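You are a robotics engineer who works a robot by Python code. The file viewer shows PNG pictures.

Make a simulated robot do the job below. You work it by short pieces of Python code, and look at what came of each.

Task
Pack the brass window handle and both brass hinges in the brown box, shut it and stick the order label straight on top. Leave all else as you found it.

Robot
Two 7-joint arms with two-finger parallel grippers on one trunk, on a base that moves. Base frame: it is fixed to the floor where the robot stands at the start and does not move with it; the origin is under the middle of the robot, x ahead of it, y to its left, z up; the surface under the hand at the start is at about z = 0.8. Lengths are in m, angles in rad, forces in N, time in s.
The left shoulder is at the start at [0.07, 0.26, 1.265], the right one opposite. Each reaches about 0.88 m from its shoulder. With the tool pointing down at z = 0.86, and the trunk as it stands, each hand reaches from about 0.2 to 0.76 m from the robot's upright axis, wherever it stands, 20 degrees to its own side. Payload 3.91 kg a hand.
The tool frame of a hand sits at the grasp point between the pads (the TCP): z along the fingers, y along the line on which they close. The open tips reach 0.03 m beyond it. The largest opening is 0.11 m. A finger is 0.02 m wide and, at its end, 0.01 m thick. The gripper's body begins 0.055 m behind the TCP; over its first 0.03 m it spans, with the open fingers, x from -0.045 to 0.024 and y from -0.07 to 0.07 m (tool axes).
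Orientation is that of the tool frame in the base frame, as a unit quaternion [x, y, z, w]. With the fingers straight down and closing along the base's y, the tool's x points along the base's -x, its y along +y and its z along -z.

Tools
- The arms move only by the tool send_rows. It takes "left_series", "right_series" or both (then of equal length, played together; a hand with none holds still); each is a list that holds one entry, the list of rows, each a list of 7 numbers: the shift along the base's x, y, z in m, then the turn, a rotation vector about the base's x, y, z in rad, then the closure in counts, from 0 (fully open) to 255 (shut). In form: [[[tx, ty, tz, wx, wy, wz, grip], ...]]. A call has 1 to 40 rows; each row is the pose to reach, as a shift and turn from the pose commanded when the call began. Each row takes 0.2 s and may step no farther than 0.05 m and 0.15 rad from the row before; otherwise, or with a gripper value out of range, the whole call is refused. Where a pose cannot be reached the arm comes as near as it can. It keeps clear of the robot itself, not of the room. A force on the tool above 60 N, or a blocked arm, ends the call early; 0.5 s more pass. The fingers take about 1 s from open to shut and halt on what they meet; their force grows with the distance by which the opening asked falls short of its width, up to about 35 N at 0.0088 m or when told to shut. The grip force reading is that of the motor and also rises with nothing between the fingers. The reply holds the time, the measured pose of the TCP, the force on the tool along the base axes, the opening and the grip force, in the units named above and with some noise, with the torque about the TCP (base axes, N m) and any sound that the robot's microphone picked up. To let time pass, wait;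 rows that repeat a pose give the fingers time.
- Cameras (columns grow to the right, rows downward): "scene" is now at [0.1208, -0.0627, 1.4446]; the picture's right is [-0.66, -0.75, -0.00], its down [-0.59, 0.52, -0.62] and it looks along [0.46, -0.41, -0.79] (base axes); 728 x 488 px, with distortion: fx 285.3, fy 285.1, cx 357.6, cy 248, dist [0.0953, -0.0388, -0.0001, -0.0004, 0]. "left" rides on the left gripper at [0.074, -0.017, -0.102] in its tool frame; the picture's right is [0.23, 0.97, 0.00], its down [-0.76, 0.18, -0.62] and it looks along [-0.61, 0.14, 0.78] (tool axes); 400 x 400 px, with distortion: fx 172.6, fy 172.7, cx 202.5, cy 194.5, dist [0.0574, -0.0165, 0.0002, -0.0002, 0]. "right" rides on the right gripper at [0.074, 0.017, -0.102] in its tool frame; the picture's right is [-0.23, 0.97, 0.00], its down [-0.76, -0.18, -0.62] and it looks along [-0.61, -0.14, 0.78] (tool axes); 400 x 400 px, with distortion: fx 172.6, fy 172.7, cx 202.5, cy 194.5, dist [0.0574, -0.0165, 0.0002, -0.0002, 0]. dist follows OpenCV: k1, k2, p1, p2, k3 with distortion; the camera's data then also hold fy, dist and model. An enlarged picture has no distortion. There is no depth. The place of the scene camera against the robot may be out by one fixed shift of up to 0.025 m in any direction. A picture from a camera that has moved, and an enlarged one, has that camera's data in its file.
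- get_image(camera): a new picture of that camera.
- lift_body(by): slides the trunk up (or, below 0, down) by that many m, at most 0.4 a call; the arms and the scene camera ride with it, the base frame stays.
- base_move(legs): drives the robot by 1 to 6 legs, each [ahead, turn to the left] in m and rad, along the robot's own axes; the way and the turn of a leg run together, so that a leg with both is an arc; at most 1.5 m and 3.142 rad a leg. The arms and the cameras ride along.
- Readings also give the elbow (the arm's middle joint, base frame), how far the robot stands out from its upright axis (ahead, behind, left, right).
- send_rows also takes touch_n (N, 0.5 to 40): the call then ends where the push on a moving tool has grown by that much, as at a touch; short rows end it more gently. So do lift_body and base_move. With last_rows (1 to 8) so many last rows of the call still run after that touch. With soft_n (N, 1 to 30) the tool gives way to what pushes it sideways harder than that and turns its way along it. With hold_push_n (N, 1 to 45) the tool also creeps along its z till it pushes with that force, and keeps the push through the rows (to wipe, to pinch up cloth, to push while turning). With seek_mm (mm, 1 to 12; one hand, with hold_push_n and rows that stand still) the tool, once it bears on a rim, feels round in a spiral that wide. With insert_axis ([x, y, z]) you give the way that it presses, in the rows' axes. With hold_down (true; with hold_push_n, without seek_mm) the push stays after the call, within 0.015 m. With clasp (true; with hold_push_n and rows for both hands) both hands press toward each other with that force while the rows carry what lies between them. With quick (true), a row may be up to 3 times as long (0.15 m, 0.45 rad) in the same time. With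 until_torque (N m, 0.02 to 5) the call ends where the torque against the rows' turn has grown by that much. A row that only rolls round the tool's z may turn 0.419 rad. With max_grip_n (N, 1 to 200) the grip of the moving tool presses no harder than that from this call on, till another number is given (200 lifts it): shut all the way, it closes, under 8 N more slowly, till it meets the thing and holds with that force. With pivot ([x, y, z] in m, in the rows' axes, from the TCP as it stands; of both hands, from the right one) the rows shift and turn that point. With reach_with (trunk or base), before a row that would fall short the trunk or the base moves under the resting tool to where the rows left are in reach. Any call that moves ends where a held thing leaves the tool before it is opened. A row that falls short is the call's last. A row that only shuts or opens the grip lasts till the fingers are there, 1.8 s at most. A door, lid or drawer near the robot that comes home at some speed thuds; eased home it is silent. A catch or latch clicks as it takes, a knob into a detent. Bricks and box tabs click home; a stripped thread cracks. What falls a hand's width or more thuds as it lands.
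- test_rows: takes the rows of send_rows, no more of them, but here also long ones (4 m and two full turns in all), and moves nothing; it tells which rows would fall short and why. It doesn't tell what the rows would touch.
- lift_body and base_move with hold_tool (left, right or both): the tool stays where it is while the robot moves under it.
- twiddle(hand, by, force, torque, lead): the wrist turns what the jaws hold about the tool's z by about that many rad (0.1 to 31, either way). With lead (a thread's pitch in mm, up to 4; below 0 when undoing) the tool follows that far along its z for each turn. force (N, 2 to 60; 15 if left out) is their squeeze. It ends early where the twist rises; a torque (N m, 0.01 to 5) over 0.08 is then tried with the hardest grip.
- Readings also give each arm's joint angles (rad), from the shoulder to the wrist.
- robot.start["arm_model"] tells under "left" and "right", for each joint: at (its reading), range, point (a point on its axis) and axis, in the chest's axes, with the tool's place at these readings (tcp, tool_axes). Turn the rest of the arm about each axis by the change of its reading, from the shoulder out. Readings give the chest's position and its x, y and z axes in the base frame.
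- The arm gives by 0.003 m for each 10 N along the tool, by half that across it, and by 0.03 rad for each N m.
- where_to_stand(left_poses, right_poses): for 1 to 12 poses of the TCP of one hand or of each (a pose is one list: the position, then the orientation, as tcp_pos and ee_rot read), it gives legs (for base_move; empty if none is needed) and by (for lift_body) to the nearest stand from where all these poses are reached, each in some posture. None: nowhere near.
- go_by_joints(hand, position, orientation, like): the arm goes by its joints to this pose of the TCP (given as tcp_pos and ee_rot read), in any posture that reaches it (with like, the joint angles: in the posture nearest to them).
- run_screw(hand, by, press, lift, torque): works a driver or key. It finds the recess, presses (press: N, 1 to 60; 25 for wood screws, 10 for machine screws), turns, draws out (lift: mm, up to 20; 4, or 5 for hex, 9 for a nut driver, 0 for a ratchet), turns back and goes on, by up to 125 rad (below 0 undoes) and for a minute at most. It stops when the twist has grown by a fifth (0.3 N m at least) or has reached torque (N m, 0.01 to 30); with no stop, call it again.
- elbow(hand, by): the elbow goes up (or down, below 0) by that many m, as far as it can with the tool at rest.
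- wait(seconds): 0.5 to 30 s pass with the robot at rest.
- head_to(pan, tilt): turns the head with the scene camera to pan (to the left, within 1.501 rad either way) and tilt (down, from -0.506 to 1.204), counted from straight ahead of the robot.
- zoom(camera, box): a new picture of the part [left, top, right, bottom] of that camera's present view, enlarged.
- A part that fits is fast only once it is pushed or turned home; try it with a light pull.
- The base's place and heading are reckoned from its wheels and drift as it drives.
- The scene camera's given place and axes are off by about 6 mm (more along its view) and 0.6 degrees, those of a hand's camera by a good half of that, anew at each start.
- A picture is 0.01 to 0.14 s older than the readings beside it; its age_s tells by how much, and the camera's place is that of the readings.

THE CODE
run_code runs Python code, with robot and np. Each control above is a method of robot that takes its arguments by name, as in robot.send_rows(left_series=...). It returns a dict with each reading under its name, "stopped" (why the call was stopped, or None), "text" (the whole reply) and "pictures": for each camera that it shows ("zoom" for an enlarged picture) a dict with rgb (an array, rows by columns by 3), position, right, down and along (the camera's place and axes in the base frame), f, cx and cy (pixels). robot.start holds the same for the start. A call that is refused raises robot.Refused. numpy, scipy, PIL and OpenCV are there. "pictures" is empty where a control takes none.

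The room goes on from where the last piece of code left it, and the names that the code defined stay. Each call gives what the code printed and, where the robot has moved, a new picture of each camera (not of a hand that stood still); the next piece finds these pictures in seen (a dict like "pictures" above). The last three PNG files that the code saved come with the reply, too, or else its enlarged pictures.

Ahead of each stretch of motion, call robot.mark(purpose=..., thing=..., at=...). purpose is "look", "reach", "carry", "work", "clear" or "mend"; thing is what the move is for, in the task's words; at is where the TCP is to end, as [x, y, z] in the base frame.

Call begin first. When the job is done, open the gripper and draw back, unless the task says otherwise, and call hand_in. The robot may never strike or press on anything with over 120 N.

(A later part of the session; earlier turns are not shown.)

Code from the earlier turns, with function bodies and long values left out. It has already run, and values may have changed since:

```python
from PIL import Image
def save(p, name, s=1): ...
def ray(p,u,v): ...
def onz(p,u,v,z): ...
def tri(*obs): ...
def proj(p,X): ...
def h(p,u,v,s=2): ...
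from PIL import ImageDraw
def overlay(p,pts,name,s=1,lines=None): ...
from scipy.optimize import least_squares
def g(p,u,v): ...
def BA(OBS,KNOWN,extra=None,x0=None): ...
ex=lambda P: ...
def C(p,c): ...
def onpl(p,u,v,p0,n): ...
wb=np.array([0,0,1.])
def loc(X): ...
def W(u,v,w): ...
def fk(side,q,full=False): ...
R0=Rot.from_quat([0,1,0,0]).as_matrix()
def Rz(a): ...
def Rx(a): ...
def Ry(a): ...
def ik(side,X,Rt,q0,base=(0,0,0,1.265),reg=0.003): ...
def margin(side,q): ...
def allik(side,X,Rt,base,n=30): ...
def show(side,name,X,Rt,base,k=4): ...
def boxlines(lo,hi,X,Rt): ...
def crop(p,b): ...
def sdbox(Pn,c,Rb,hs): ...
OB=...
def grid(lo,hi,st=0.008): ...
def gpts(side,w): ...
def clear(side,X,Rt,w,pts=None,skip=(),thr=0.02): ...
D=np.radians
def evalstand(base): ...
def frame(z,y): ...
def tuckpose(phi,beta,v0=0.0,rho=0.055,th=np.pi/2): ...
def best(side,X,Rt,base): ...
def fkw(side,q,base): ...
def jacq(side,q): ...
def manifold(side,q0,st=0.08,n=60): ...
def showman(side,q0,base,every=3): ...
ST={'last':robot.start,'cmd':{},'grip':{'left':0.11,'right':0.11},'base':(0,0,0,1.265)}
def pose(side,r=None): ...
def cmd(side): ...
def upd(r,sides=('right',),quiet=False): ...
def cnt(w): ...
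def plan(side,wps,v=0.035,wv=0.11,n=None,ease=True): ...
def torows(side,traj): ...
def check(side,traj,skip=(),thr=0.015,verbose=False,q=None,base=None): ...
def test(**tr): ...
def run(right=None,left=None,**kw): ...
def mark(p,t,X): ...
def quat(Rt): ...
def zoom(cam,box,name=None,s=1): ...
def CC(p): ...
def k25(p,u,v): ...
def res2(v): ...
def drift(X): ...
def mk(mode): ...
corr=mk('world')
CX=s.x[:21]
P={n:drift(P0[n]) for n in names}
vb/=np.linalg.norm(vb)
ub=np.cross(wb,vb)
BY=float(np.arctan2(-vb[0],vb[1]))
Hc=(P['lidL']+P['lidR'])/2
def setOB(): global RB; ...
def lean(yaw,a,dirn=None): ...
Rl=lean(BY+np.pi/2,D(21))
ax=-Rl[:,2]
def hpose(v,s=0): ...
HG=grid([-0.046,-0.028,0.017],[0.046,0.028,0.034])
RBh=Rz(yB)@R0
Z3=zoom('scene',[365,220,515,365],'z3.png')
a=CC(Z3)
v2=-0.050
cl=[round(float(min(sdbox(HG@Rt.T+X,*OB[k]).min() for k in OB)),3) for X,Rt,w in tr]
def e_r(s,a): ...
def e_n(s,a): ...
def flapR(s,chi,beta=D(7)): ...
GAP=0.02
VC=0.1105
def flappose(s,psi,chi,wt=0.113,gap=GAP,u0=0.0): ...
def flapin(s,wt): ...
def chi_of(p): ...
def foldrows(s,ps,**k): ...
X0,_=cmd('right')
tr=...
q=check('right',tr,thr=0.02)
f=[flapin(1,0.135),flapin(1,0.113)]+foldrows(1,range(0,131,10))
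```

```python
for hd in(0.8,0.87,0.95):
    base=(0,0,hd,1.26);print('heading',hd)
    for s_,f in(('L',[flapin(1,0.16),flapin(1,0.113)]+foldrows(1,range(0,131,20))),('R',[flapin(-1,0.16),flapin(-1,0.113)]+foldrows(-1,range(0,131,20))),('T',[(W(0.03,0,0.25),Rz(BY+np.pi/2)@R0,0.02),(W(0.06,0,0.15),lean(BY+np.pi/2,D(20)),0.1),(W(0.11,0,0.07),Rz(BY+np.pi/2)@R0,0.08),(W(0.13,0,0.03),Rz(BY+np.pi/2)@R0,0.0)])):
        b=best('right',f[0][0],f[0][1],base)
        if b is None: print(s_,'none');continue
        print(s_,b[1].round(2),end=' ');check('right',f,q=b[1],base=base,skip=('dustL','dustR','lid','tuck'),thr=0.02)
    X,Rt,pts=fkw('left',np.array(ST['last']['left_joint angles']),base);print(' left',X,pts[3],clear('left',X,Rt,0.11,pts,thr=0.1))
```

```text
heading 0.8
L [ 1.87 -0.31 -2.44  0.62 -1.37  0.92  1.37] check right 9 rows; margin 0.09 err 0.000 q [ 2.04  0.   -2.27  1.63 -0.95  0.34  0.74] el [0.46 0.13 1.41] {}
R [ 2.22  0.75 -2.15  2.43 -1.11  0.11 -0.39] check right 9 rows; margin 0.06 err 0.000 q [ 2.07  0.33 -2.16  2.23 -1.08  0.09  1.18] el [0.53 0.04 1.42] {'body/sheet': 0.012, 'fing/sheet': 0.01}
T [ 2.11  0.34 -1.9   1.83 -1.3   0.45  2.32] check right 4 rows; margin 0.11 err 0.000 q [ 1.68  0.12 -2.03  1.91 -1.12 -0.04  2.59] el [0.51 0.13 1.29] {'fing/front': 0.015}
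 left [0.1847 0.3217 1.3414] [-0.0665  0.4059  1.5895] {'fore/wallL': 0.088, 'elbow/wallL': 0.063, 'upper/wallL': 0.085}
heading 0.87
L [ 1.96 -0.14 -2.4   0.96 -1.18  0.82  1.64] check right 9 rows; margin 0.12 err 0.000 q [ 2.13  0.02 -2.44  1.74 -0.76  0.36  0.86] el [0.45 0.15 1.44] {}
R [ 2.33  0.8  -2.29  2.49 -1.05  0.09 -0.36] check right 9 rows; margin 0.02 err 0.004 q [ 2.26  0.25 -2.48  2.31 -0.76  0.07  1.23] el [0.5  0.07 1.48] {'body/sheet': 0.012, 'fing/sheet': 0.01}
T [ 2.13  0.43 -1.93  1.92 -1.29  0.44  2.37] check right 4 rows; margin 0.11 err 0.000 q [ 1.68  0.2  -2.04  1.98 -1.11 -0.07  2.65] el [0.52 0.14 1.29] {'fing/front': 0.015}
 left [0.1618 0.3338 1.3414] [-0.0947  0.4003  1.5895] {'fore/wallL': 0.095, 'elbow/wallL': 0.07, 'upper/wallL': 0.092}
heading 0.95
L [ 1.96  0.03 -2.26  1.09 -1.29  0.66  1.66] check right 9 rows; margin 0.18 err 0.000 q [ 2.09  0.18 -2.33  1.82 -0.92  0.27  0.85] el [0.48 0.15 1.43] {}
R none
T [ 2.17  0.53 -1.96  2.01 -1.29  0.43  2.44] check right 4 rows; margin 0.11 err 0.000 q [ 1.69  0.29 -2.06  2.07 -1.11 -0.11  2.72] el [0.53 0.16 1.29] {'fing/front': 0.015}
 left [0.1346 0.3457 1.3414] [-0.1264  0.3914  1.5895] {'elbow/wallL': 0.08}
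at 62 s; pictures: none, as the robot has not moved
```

```python
X0,_=cmd('right')
tr=plan('right',[(X0+0.06*ax,Rl,0.03),(W(0.085,0.0,0.11),lean(1.58,D(8)),0.025),(W(0.065,0.055,0.18),lean(1.65,D(2)),GAP)],v=0.04)
check('right',tr,thr=0.02)
run(right=tr)
mark('reach','left side flap of the brown box',flapin(1,0.113)[0])
upd(robot.base_move(legs=[[0,0.128]]),('right','left'));ST['cmd']={}
names2=['FRtop','FRbot','FLtop','BLinbot','BLtop','lidR','lidL','Ltip','Rtip','sheetTL']
C_S=zoom('scene',[370,145,640,385]);overlay(CC(C_S),[P[n] for n in names2],'z1.png',2)
C_L=zoom('left',[10,40,190,210]);overlay(CC(C_L),[P[n] for n in names2],'z2.png',2.5)
```

```text
check right 9 rows; margin 0.20 err 0.000 q [ 1.98 -0.   -1.97  1.56 -1.2   0.39  2.17] el [0.47 0.09 1.4 ] {'fing/table': 0.018, 'fing/handle': 0.002, 'body/lid': 0.019, 'body/tuck': 0.008}
t 64.3 stopped: None base [ 0.001 -0.002  0.694  1.26 ]
  right [0.4197 0.3164 1.0682] loc [0.0646 0.0566 0.1812] w 0.0201 gf 0.0 F [0.7, 0.3, 0.1] M [0.03, -0.01, -0.01] 
   q [1.977, 0.003, -1.963, 1.562, -1.208, 0.38, 2.162] el [0.4733, 0.0913, 1.3986]
  >> right joints allow a turn about the tool's z of: [0.873, -5.411]
  err [0.0005 0.0016 0.0012] [ 0.001 -0.001  0.001]
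t 65.9 stopped: None base [ 0.003 -0.     0.82   1.259]
  right [0.3778 0.3644 1.0671] loc [0.1085 0.1028 0.1801] w 0.0201 gf 0.1 F [0.1, 0.3, 0.9] M [-0.01, 0.01, 0.02] 
   q [1.976, 0.005, -1.963, 1.567, -1.208, 0.377, 2.166] el [0.4602, 0.1482, 1.3982]
  left [0.1801 0.3239 1.3394] loc [0.3043 0.0538 0.4524] w 0.11 gf 0.1 F [0.1, 0.6, 0.0] M [0.01, 0.02, -0.01] 
   q [2.67, 0.267, -1.799, 1.936, -1.206, 1.012, -2.974] el [-0.0726, 0.4043, 1.5906]
at 66 s; pictures: scene, right, left, z1.png, z2.png
```

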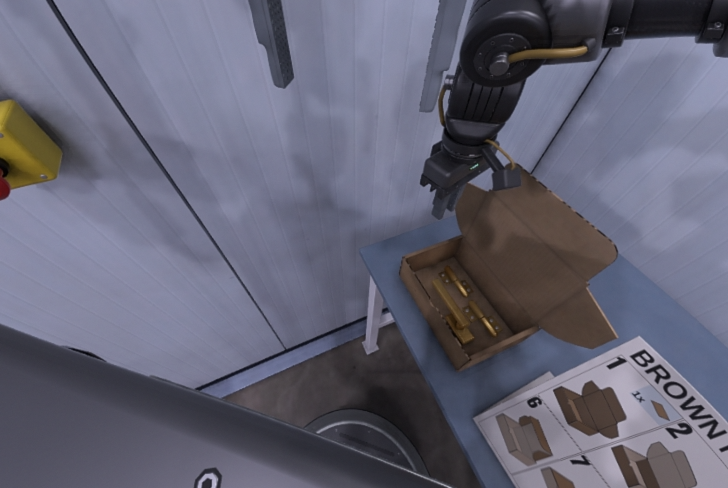

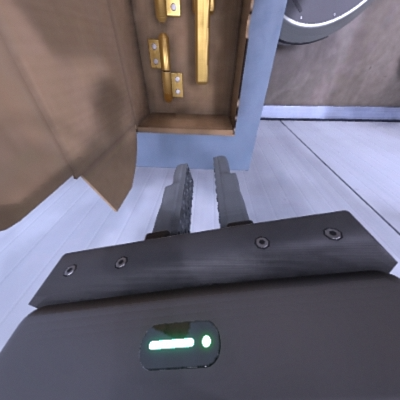

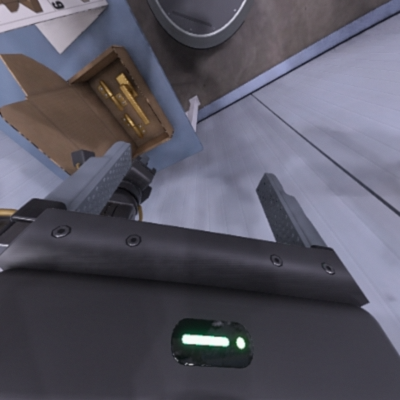

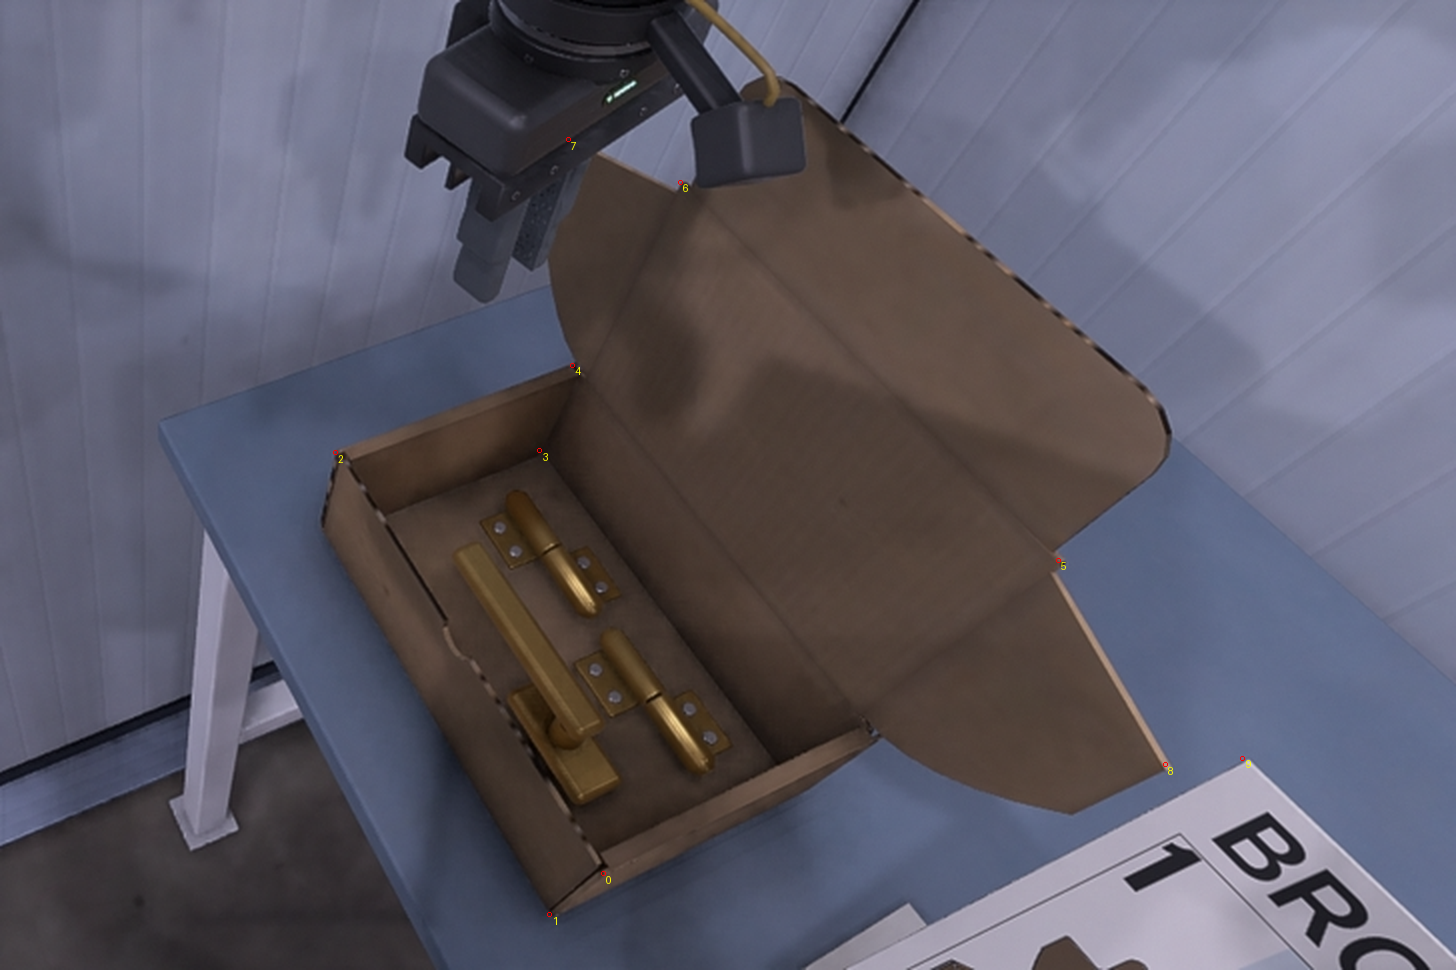

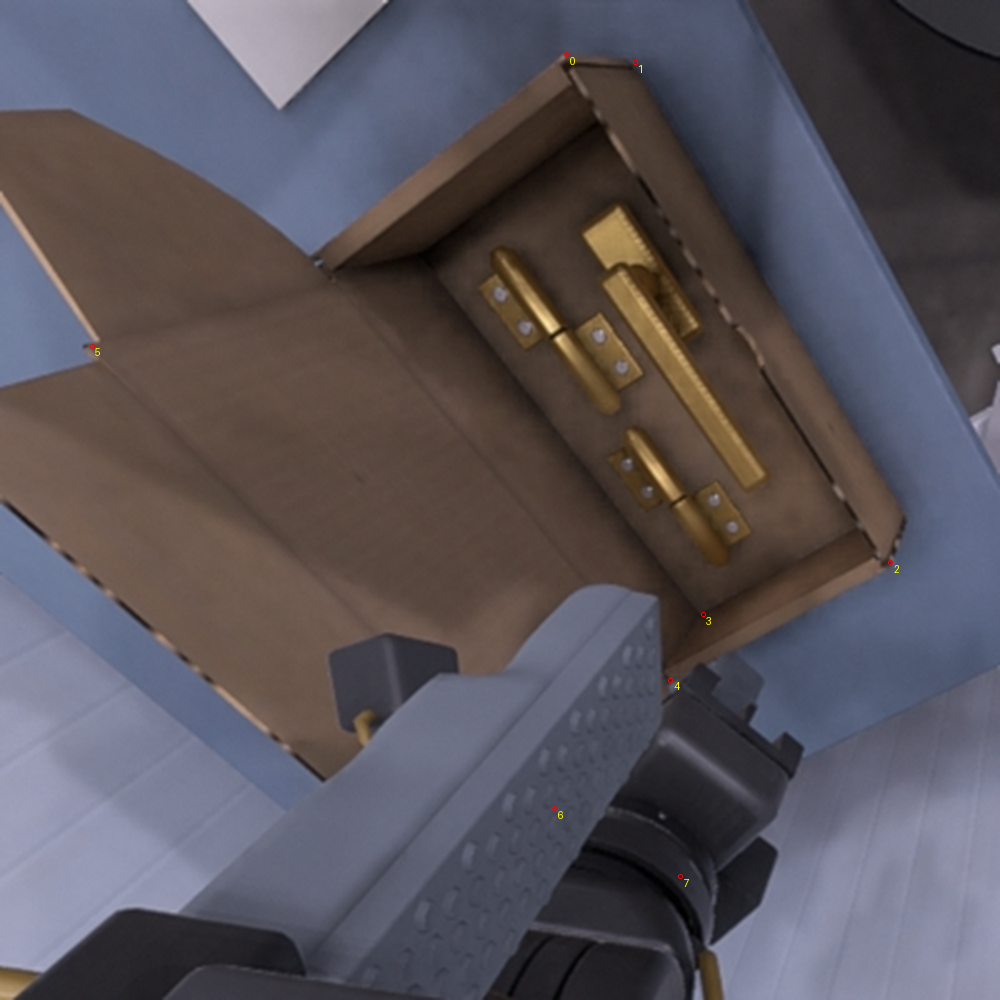

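```python
def flapoutline(s,psi,th=np.pi/2):
    es=np.cos(th)*ub+np.sin(th)*wb;en=np.sin(th)*ub-np.cos(th)*wb
    er=s*np.cos(psi)*vb+np.sin(psi)*en
    return [W(0,s*VC,0)+a*es+b*er for a,b in[(0.003,0.003),(0.008,0.02),(0.02,0.04),(0.04,0.06),(0.06,0.075),(0.12,0.075),(0.148,0.0)]]
def tuckoutline(phi,th=np.pi/2):
    es=np.cos(th)*ub+np.sin(th)*wb;a=th-phi;et=np.cos(a)*ub+np.sin(a)*wb
    return [Hc+0.153*es+v*vb+r*et for v,r in[(-0.1075,0),(-0.1075,0.058),(-0.101,0.071),(-0.088,0.076),(0.088,0.076),(0.101,0.071),(0.1075,0.058),(0.1075,0)]]
def lidoutline(th=np.pi/2):
    es=np.cos(th)*ub+np.sin(th)*wb
    return [Hc-0.111*vb,Hc-0.111*vb+0.153*es,Hc+0.111*vb+0.153*es,Hc+0.111*vb]
def rim(): return [W(0,-0.1225,0),W(0.1595,-0.1225,0),W(0.1595,0.1225,0),W(0,0.1225,0)]
def model(th=90,pl=0,pr=0,phi=0): return [rim(),lidoutline(D(th)),flapoutline(1,D(pl),D(th)),flapoutline(-1,D(pr),D(th)),tuckoutline(D(phi),D(th))]
C_R=zoom('right',[0,60,260,240]);overlay(CC(C_R),[P['Ltip'],P['lidL'],P['FLtop'],P['BLtop'],P['BLinbot']],'z1.png',3,model())
overlay(CC(C_S),None,'z2.png',2,model()+boxlines([-0.01,0.01,-0.055],[0.01,0.02,0.03],*pose('right'))+boxlines([-0.01,-0.02,-0.055],[0.01,-0.01,0.03],*pose('right'))+boxlines([0.06,-0.002,-0.128],[0.102,0.036,-0.088],*pose('right')))
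```

```text
at 66 s; pictures: z1.png, z2.png
```

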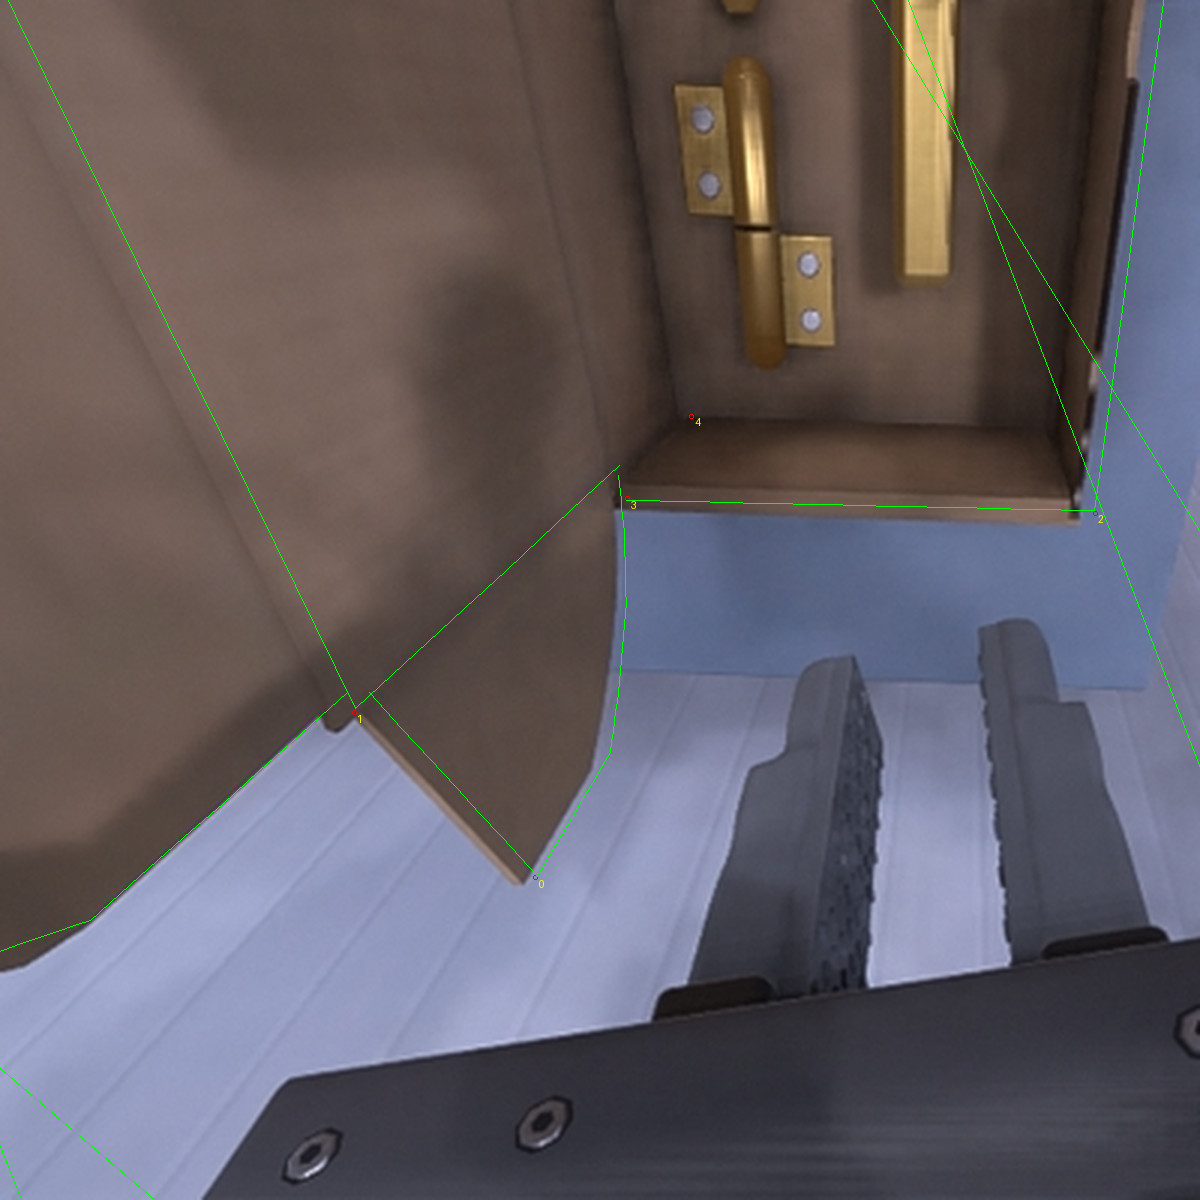

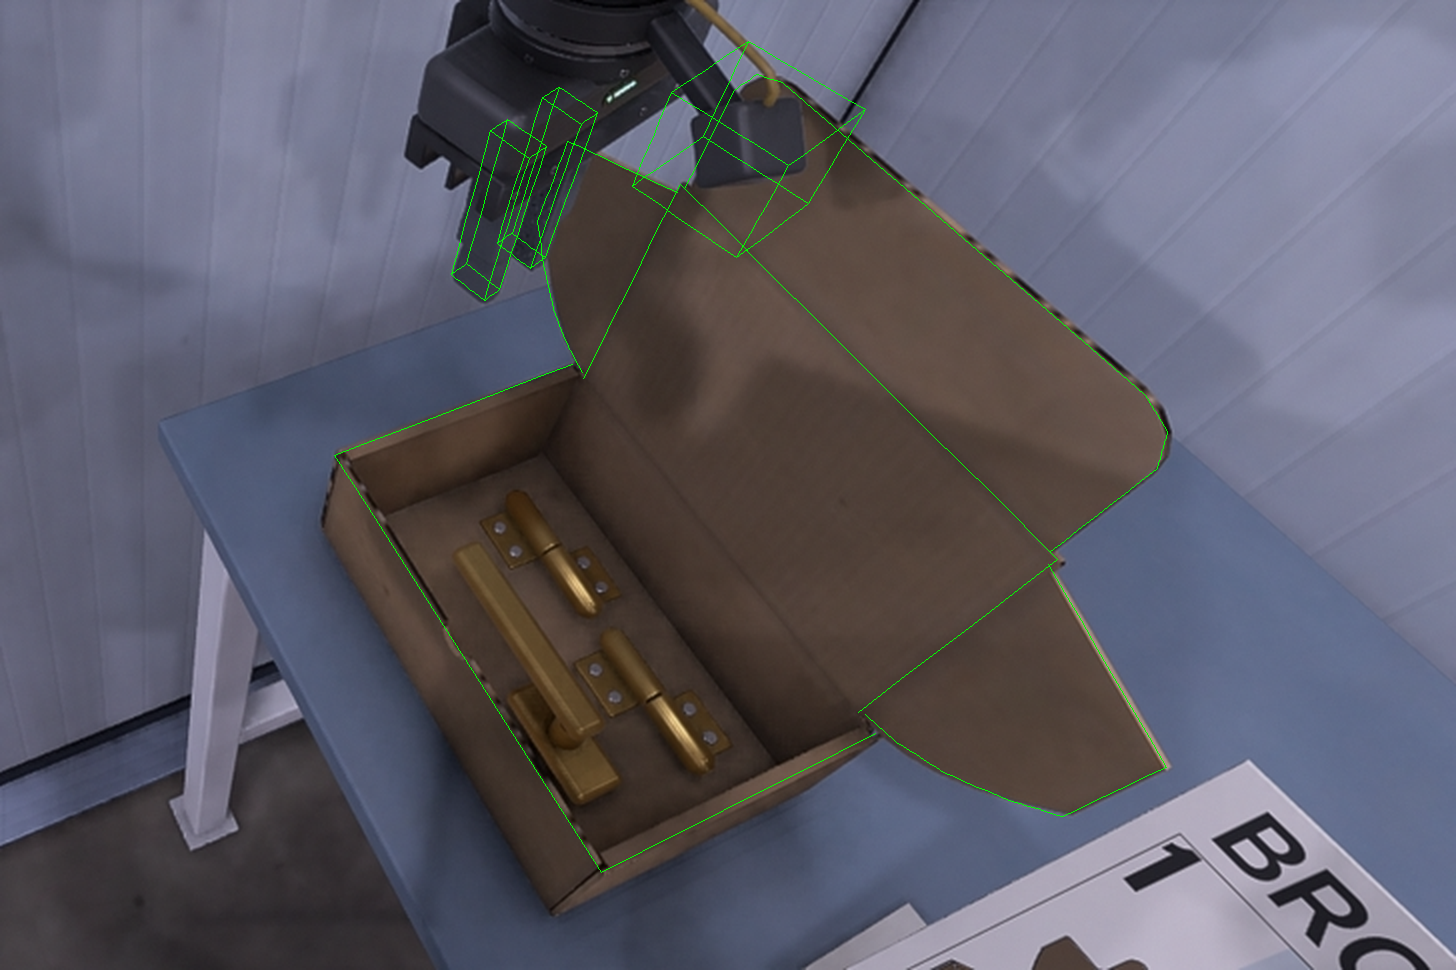

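```python
def k3(p,u,v): return h(p,u,v,3)
TRp,TRr=pose('right')
O2={'s1':[('s',)+h(C_S,499,528),('l',)+k25(C_L,732,527),('r',)+k3(C_R,811,319)],
's2':[('s',)+h(C_S,515,552),('l',)+k25(C_L,714,500),('r',)+k3(C_R,808,264)],
's3':[('s',)+h(C_S,583,563),('l',)+k25(C_L,647,491),('r',)+k3(C_R,709,185)],
's4':[('s',)+h(C_S,601,588),('l',)+k25(C_L,628,464),('r',)+k3(C_R,702,118)],
's5':[('s',)+h(C_S,595,670),('l',)+k25(C_L,621,367)],
's8':[('s',)+h(C_S,709,737),('l',)+k25(C_L,500,293)],
'FLtop':[('s',)+h(C_S,337,456),('l',)+k25(C_L,888,567),('r',)+k3(C_R,1080,523)],
'BLinbot':[('s',)+h(C_S,543,456),('r',)+k3(C_R,683,420)],
'lidL':[('s',)+h(C_S,684,184),('r',)+k3(C_R,334,729)],
'lidR':[('s',)+h(C_S,1063,563),('l',)+k25(C_L,86,347)],
'FRtop':[('s',)+h(C_S,606,876),('l',)+k25(C_L,563,58)],
'FRbot':[('s',)+h(C_S,555,915),('l',)+k25(C_L,634,62)],
}
n2=list(O2);CXold=CX.copy()
def res3(v):
    x=v[:21];Pn=dict(zip(n2,v[21:].reshape(-1,3)));r=[]
    for n in n2:
        for c,p,u,vv in O2[n]:
            o,d=ray(corr(p,c,x),u,vv);r+=list(np.cross(Pn[n]-o,d)/0.0007)
    for uv,Xt in(((484,302),[0.01,0.02,0.03]),((531,269),[0.01,-0.01,0.03])):
        o,d=ray(corr(C_S,'s',x),*h(C_S,*uv)[1:]);r+=list(np.cross(TRp+TRr@Xt-o,d)/0.0015)
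    for uv,Xt in(((853,656),[0.01,-0.01,0.03]),((980,628),[0.01,0.01,0.03])):
        o,d=ray(corr(C_R,'r',x),*k3(C_R,*uv)[1:]);r+=list(np.cross(TRp+TRr@Xt-o,d)/0.001)
    x0=CXold.copy();x0[12:18]=0
    r+=list((x-x0)/np.array([.002]*3+[.003]*3+[.002]*3+[.003]*3+[.002,.002,.003,.004,.004,.004]+[.002]*3))
    r+=[(Pn[n][2]-0.8065)/0.0007 for n in n2 if n[0]=='s']+[(Pn['BLinbot'][2]-0.8035)/0.002,(Pn['FLtop'][2]-Pn['FRtop'][2])/0.001,(Pn['lidL'][2]-Pn['lidR'][2])/0.001]
    return np.array(r)
X0_=np.array([tri(*[(corr(o[1],o[0],CX),)+o[2:] for o in O2[n]])[0] for n in n2])
s=least_squares(res3,np.r_[CX,X0_.ravel()],loss='soft_l1',max_nfev=30)
print(s.cost,s.x[:21].reshape(-1,3));P2=dict(zip(n2,s.x[21:].reshape(-1,3)))
for n in n2: print(n,loc(P2[n]),tri(*[(corr(o[1],o[0],s.x[:21]),)+o[2:] for o in O2[n]])[1])
x=s.x[:21]
print('Ltip',loc(onpl(corr(C_R,'r',x),*k3(C_R,521,883)[1:],W(0,0.186,0),vb)))
```

```text
12.200202970875708 [[-0.0029  0.0002 -0.0004]
 [ 0.0008  0.0054  0.0038]
 [ 0.0041 -0.0016  0.0022]
 [ 0.0015  0.0003 -0.0042]
 [-0.0007 -0.0035  0.0013]
 [ 0.0032  0.0001  0.0063]
 [ 0.0035 -0.0121 -0.0043]]
s1 [ 0.0562  0.0793 -0.0805] [0.0004, 0.0002, 0.0005]
s2 [ 0.0567  0.0613 -0.0806] [0.0003, 0.0001, 0.0003]
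s3 [ 0.0237  0.0383 -0.0805] [0.0003, 0.0003, 0.0002]
s4 [ 0.0241  0.0204 -0.0806] [0.0002, 0.0004, 0.0003]
s5 [ 0.0585 -0.0214 -0.0805] [0.0003, 0.0003]
s8 [ 0.0252 -0.0794 -0.0804] [0.0002, 0.0002]
FLtop [ 0.1552  0.1267 -0.0046] [0.0009, 0.0006, 0.0007]
BLinbot [-0.0007  0.1153 -0.0834] [0.001, 0.001]
lidL [-0.0066  0.1146  0.1496] [0.0, 0.0]
lidR [-0.0053 -0.1112  0.1496] [0.0, 0.0]
FRtop [ 0.155  -0.1228 -0.0047] [0.0004, 0.0004]
FRbot [ 0.1574 -0.1214 -0.0819] [0.001, 0.001]
Ltip [-0.0047  0.186   0.1182]
at 66 s; pictures: none, as the robot has not moved
```

```python
CX=s.x[:21];Hc=W(-0.0048,0.0017,-0.0037);setOB();VC=0.112
tr=plan('right',[(W(0.055,0.152,0.19),lean(1.78,D(4),vb),GAP),flapin(1,0.148)],v=0.03)
q=check('right',tr,thr=0.02)
f=[flapin(1,0.13),flapin(1,0.113)]+foldrows(1,range(0,131,10))
check('right',f,q=q,skip=('dustL',),thr=0.025)
test(right=tr+f)
```

```text
check right 7 rows; margin 0.08 err 0.000 q [ 1.91 -0.25 -2.49  0.82 -1.15  0.91  1.6 ] el [0.4  0.21 1.36] {'fing/dustL': 0.008}
check right 16 rows; margin 0.07 err 0.000 q [ 2.14 -0.05 -2.48  1.69 -0.69  0.39  0.81] el [0.44 0.14 1.44] {'cam/tuck': 0.007, 'body/tuck': 0.015, 'fing/lid': 0.024}
every row is in reach
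at 66 s; pictures: scene
```

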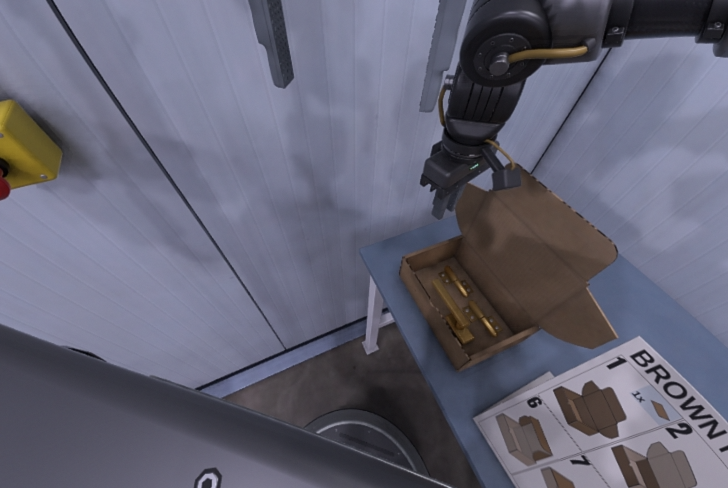

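```python
run(right=tr)
def fingers(side='right'):
    w=ST['last'][side+'_width']/2;return boxlines([-0.01,w,-0.04],[0.01,w+0.01,0.03],*pose(side))+boxlines([-0.01,-w-0.01,-0.04],[0.01,-w,0.03],*pose(side))
def overlay(p,pts,name,s=1,lines=None):
    im=Image.fromarray(np.asarray(p['rgb']).astype(np.uint8))
    if s!=1: im=im.resize((int(im.width*s),int(im.height*s)),Image.LANCZOS)
    d=ImageDraw.Draw(im)
    if pts is not None and len(pts):
        for i,(u,v) in enumerate((proj(p,pts)+0.5)*s-0.5):
            d.ellipse([u-2,v-2,u+2,v+2],outline=(255,0,0));d.text((u+3,v),str(i),fill=(255,255,0))
    for L in (lines or []):
        L=np.array(L,float);Q=np.vstack([np.linspace(L[i],L[i+1],12) for i in range(len(L)-1)])
        ok=(Q-p['position'])@p['along']>0.01;U=(proj(p,Q)+0.5)*s-0.5
        for i in range(len(Q)-1):
            if ok[i] and ok[i+1]: d.line([tuple(U[i]),tuple(U[i+1])],fill=(0,255,0))
    im.save(name)
Z1=zoom('right',[120,80,300,250]);overlay(CC(Z1),None,'z1.png',2,model()+fingers())
Z2=zoom('scene',[400,110,580,290]);overlay(CC(Z2),None,'z2.png',1.5,model()+fingers())
```

```text
t 67.7 stopped: None base [ 0.003 -0.     0.82   1.259]
  right [0.4944 0.4188 1.0614] loc [-0.0009  0.1604  0.1781] w 0.0201 gf 0.0 F [0.9, 0.2, -0.1] M [-0.01, 0.01, 0.01] 
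   q [1.885, -0.257, -2.464, 0.752, -1.22, 0.904, 1.525] el [0.3962, 0.2075, 1.3479]
  >> right joints allow a turn about the tool's z of: [1.745, -4.712]
  err [ 0.0019 -0.0011  0.0003] [ 0.002  0.005 -0.006]
at 68 s; pictures: scene, right, z1.png, z2.png
```

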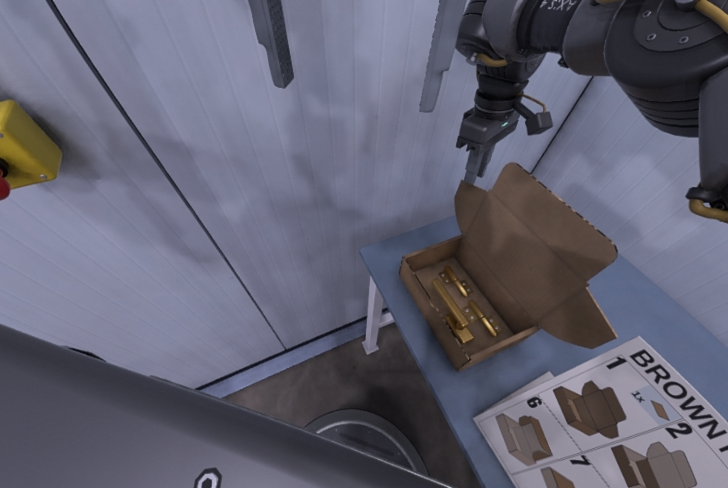

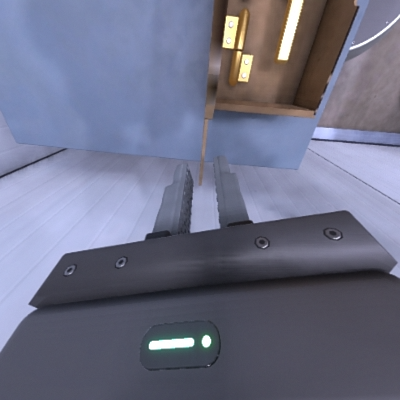

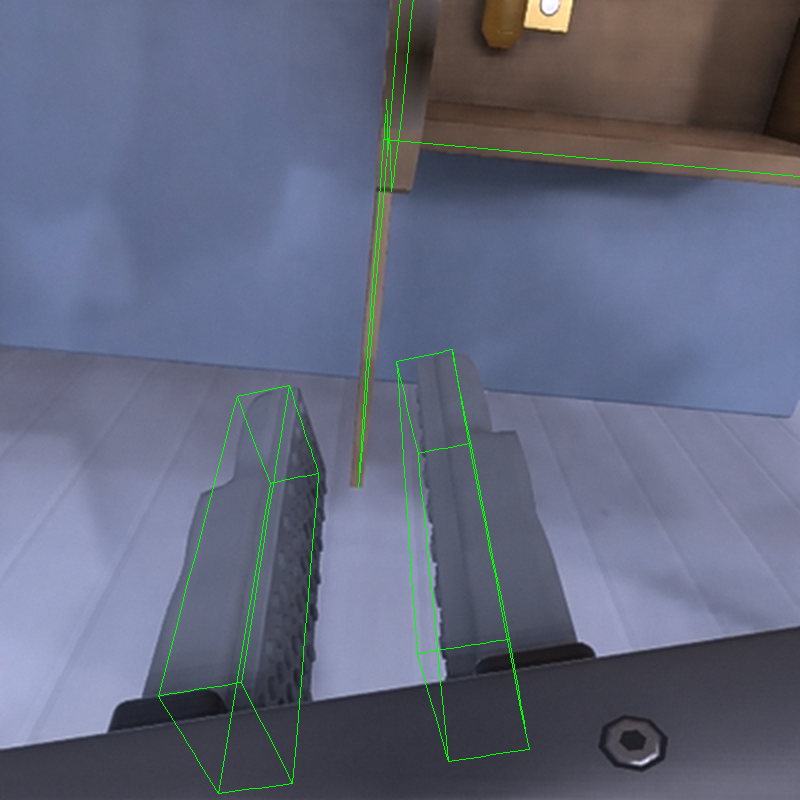

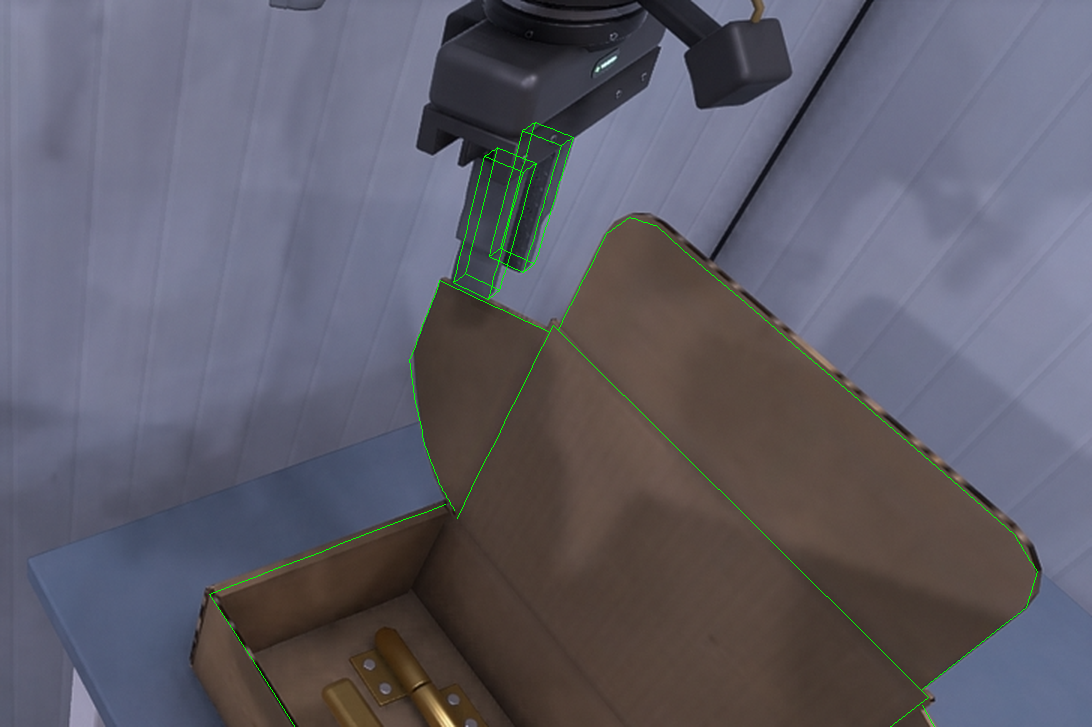

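```python
mark('work','left side flap of the brown box',flappose(1,D(120),D(96))[0])
def flapmid(s,chi,psi,wt=0.113):
    Rt=flapR(s,D(chi));return W(0,s*VC,wt)+0.046*e_r(s,D(psi))-0.03*Rt[:,2],Rt,GAP
f=[flapin(1,0.138),flapin(1,0.124),flapin(1,0.114),flapmid(1,25,1),flapmid(1,33,2)]+foldrows(1,[4,10,17,24,31,38,45,52,57,60])
run(right=f)
Z1=zoom('right',[60,20,340,260]);overlay(CC(Z1),None,'z1.png',2,model(pl=60)+fingers())
Z2=zoom('scene',[390,130,640,380]);overlay(CC(Z2),None,'z2.png',2,model(pl=60)+fingers())
```

```text
t 71.0 stopped: None base [ 0.003 -0.     0.82   1.258]
  right [0.4474 0.3925 1.0251] loc [0.045  0.1321 0.1418] w 0.0203 gf 1.4 F [-0.9, 1.4, -0.7] M [0.05, 0.01, 0.0] 
   q [1.958, -0.08, -2.246, 1.346, -1.042, 0.433, 0.707] el [0.4436, 0.1669, 1.3833]
  >> right joints allow a turn about the tool's z of: [2.443, -3.84]
  err [-0.0011 -0.0007 -0.001 ] [ 0.     0.    -0.003]
at 71 s; pictures: scene, right, z1.png, z2.png
```

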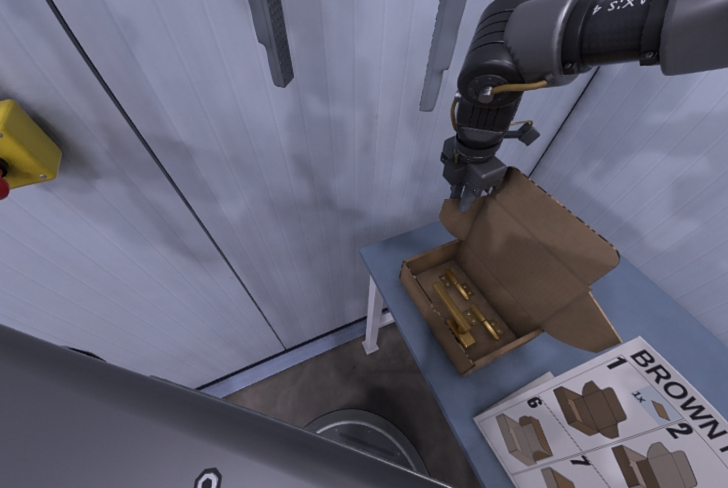

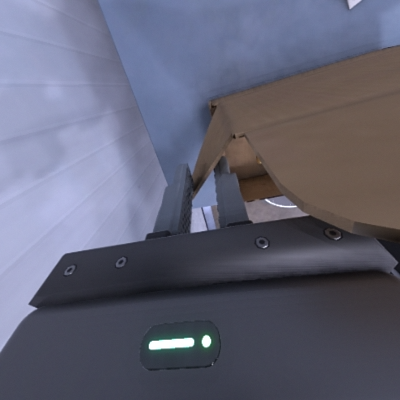

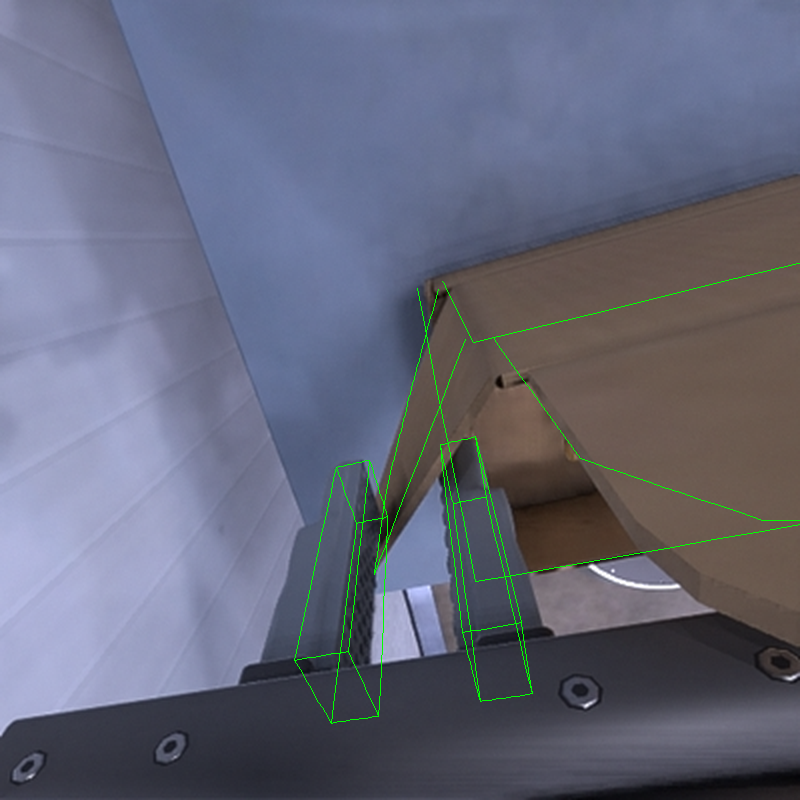

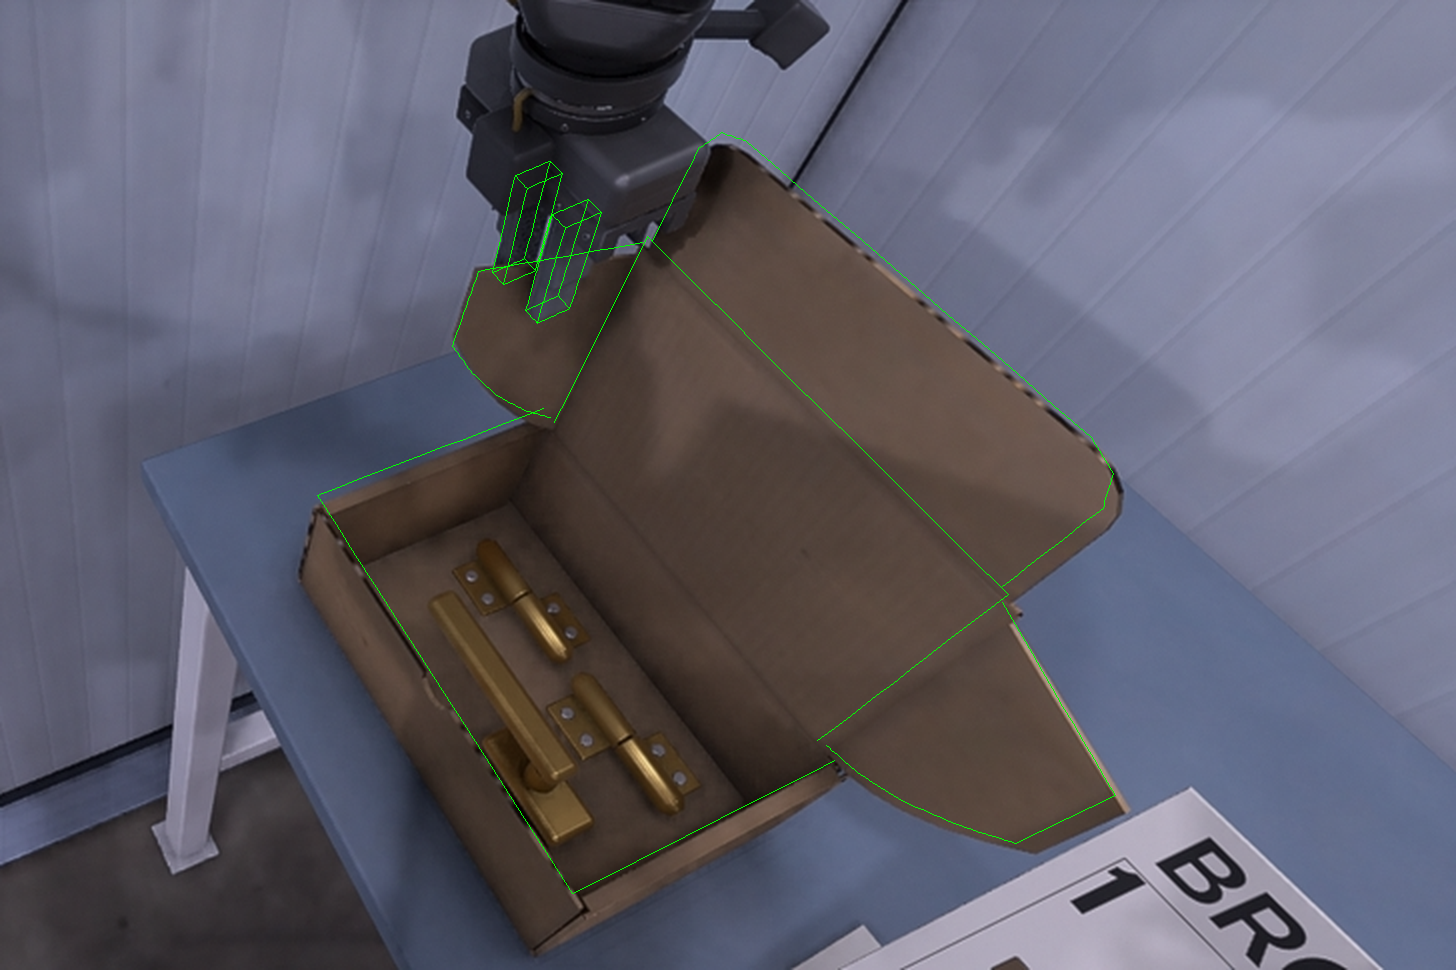

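```python
SCR={n:loc(P2[n]) for n in('s1','s2','s3','s4','s5','s8')}
def mpt(name,pr):
    x,y,yaw,th,pl,pr_,phi=pr
    u=np.array([-np.cos(yaw),-np.sin(yaw),0]);v=np.array([-np.sin(yaw),np.cos(yaw),0]);o=np.array([x,y,Hc[2]])
    es=np.cos(th)*u+np.sin(th)*wb;en=np.sin(th)*u-np.cos(th)*wb;a=th-phi;et=np.cos(a)*u+np.sin(a)*wb
    Lf=lambda c:o+c[0]*u+c[1]*v+c[2]*wb
    if name in SCR: return Lf(SCR[name])
    T_={'FRtop':(0.16,-0.1245,-0.001),'FLtop':(0.16,0.1245,-0.001),'FRbot':(0.161,-0.1235,-0.08),'FLbot':(0.161,0.1235,-0.08),'BRtop':(0,-0.1245,0),'BLtop':(0,0.1245,0)}
    if name in T_: return Lf(T_[name])
    if name=='lidL': return o+0.1535*es+0.1125*v
    if name=='lidR': return o+0.1535*es-0.1125*v
    if name[0] in'LR':
        s=1 if name[0]=='L' else -1;ps=pl if s>0 else pr_
        return o+s*0.1115*v+{'tip':0.1215,'low':0.059}[name[1:]]*es+0.0745*(s*np.cos(ps)*v+np.sin(ps)*en)
    if name[:4]=='tuck':
        vv,rr={'tuckL':(0.088,0.077),'tuckR':(-0.088,0.077),'tuckLs':(0.1075,0.058),'tuckRs':(-0.1075,0.058)}[name]
        return o+0.1535*es+vv*v+rr*et
PR=np.array([Hc[0],Hc[1],BY,np.pi/2,0,0,0])
def fitbox(obs,init=None,apply=True):
    global PR,Hc,ub,vb,BY
    p0=PR.copy()
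    for k,v in (init or {}).items(): p0[['x','y','yaw','th','pl','pr','phi'].index(k)]=D(v)
    def f(p):
        r=[]
        for n,pic,u,v in obs:
            o,d=ray(CC(pic),u,v);r+=list(np.cross(mpt(n,p)-o,d)/0.001)
        return np.r_[r,(p-p0)/np.array([.05,.05,.3,1,1,1,1])]
    s=least_squares(f,p0,loss='soft_l1');p=s.x
    print('shift',loc(np.array([p[0],p[1],Hc[2]]))[:2],'yaw %.1f th %.1f pl %.1f pr %.1f phi %.1f'%tuple(np.degrees(p[2:])),'res',dict(zip([o[0] for o in obs],np.linalg.norm(s.fun[:-7].reshape(-1,3),axis=1).round(1).tolist())))
    if apply:
        PR=p;BY=p[2];Hc=np.array([p[0],p[1],Hc[2]]);ub=np.array([-np.cos(BY),-np.sin(BY),0]);vb=np.array([-np.sin(BY),np.cos(BY),0]);setOB()
    return p
def cur(): return model(*np.degrees(PR[3:]))
def ob(pic,s,**k): return [(n,)+h(pic,*uv,s) for n,uv in k.items()]
fitbox(ob(Z2,2,s1=(470,577),s2=(487,599),s3=(553,609),s4=(571,633),s5=(567,714),s8=(679,779),FRbot=(535,952),FLtop=(317,509),lidR=(1021,611),Rtip=(1129,811),Rlow=(1036,853),Ltip=(475,267),Llow=(453,345))+ob(Z1,2,lidL=(498,382),BLtop=(426,284)),dict(pl=55))
Z3=zoom('left',[0,40,200,240]);overlay(CC(Z3),None,'z3.png',2.5,cur()+fingers())
overlay(CC(Z1),None,'z1.png',2,cur()+fingers())
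X,Rt=pose('right');print(loc(X+0.03*Rt[:,2]))
```

```text
shift [ 0.0024 -0.0065] yaw -1.5 th 88.8 pl 49.8 pr -1.9 phi 0.0 res {'s1': 1.6, 's2': 0.7, 's3': 0.5, 's4': 0.2, 's5': 0.8, 's8': 0.8, 'FRbot': 1.8, 'FLtop': 1.0, 'lidR': 1.4, 'Rtip': 1.9, 'Rlow': 2.7, 'Ltip': 0.8, 'Llow': 0.8, 'lidL': 1.8, 'BLtop': 5.2}
[0.0365 0.1393 0.112 ]
at 71 s; pictures: z3.png, z1.png
```

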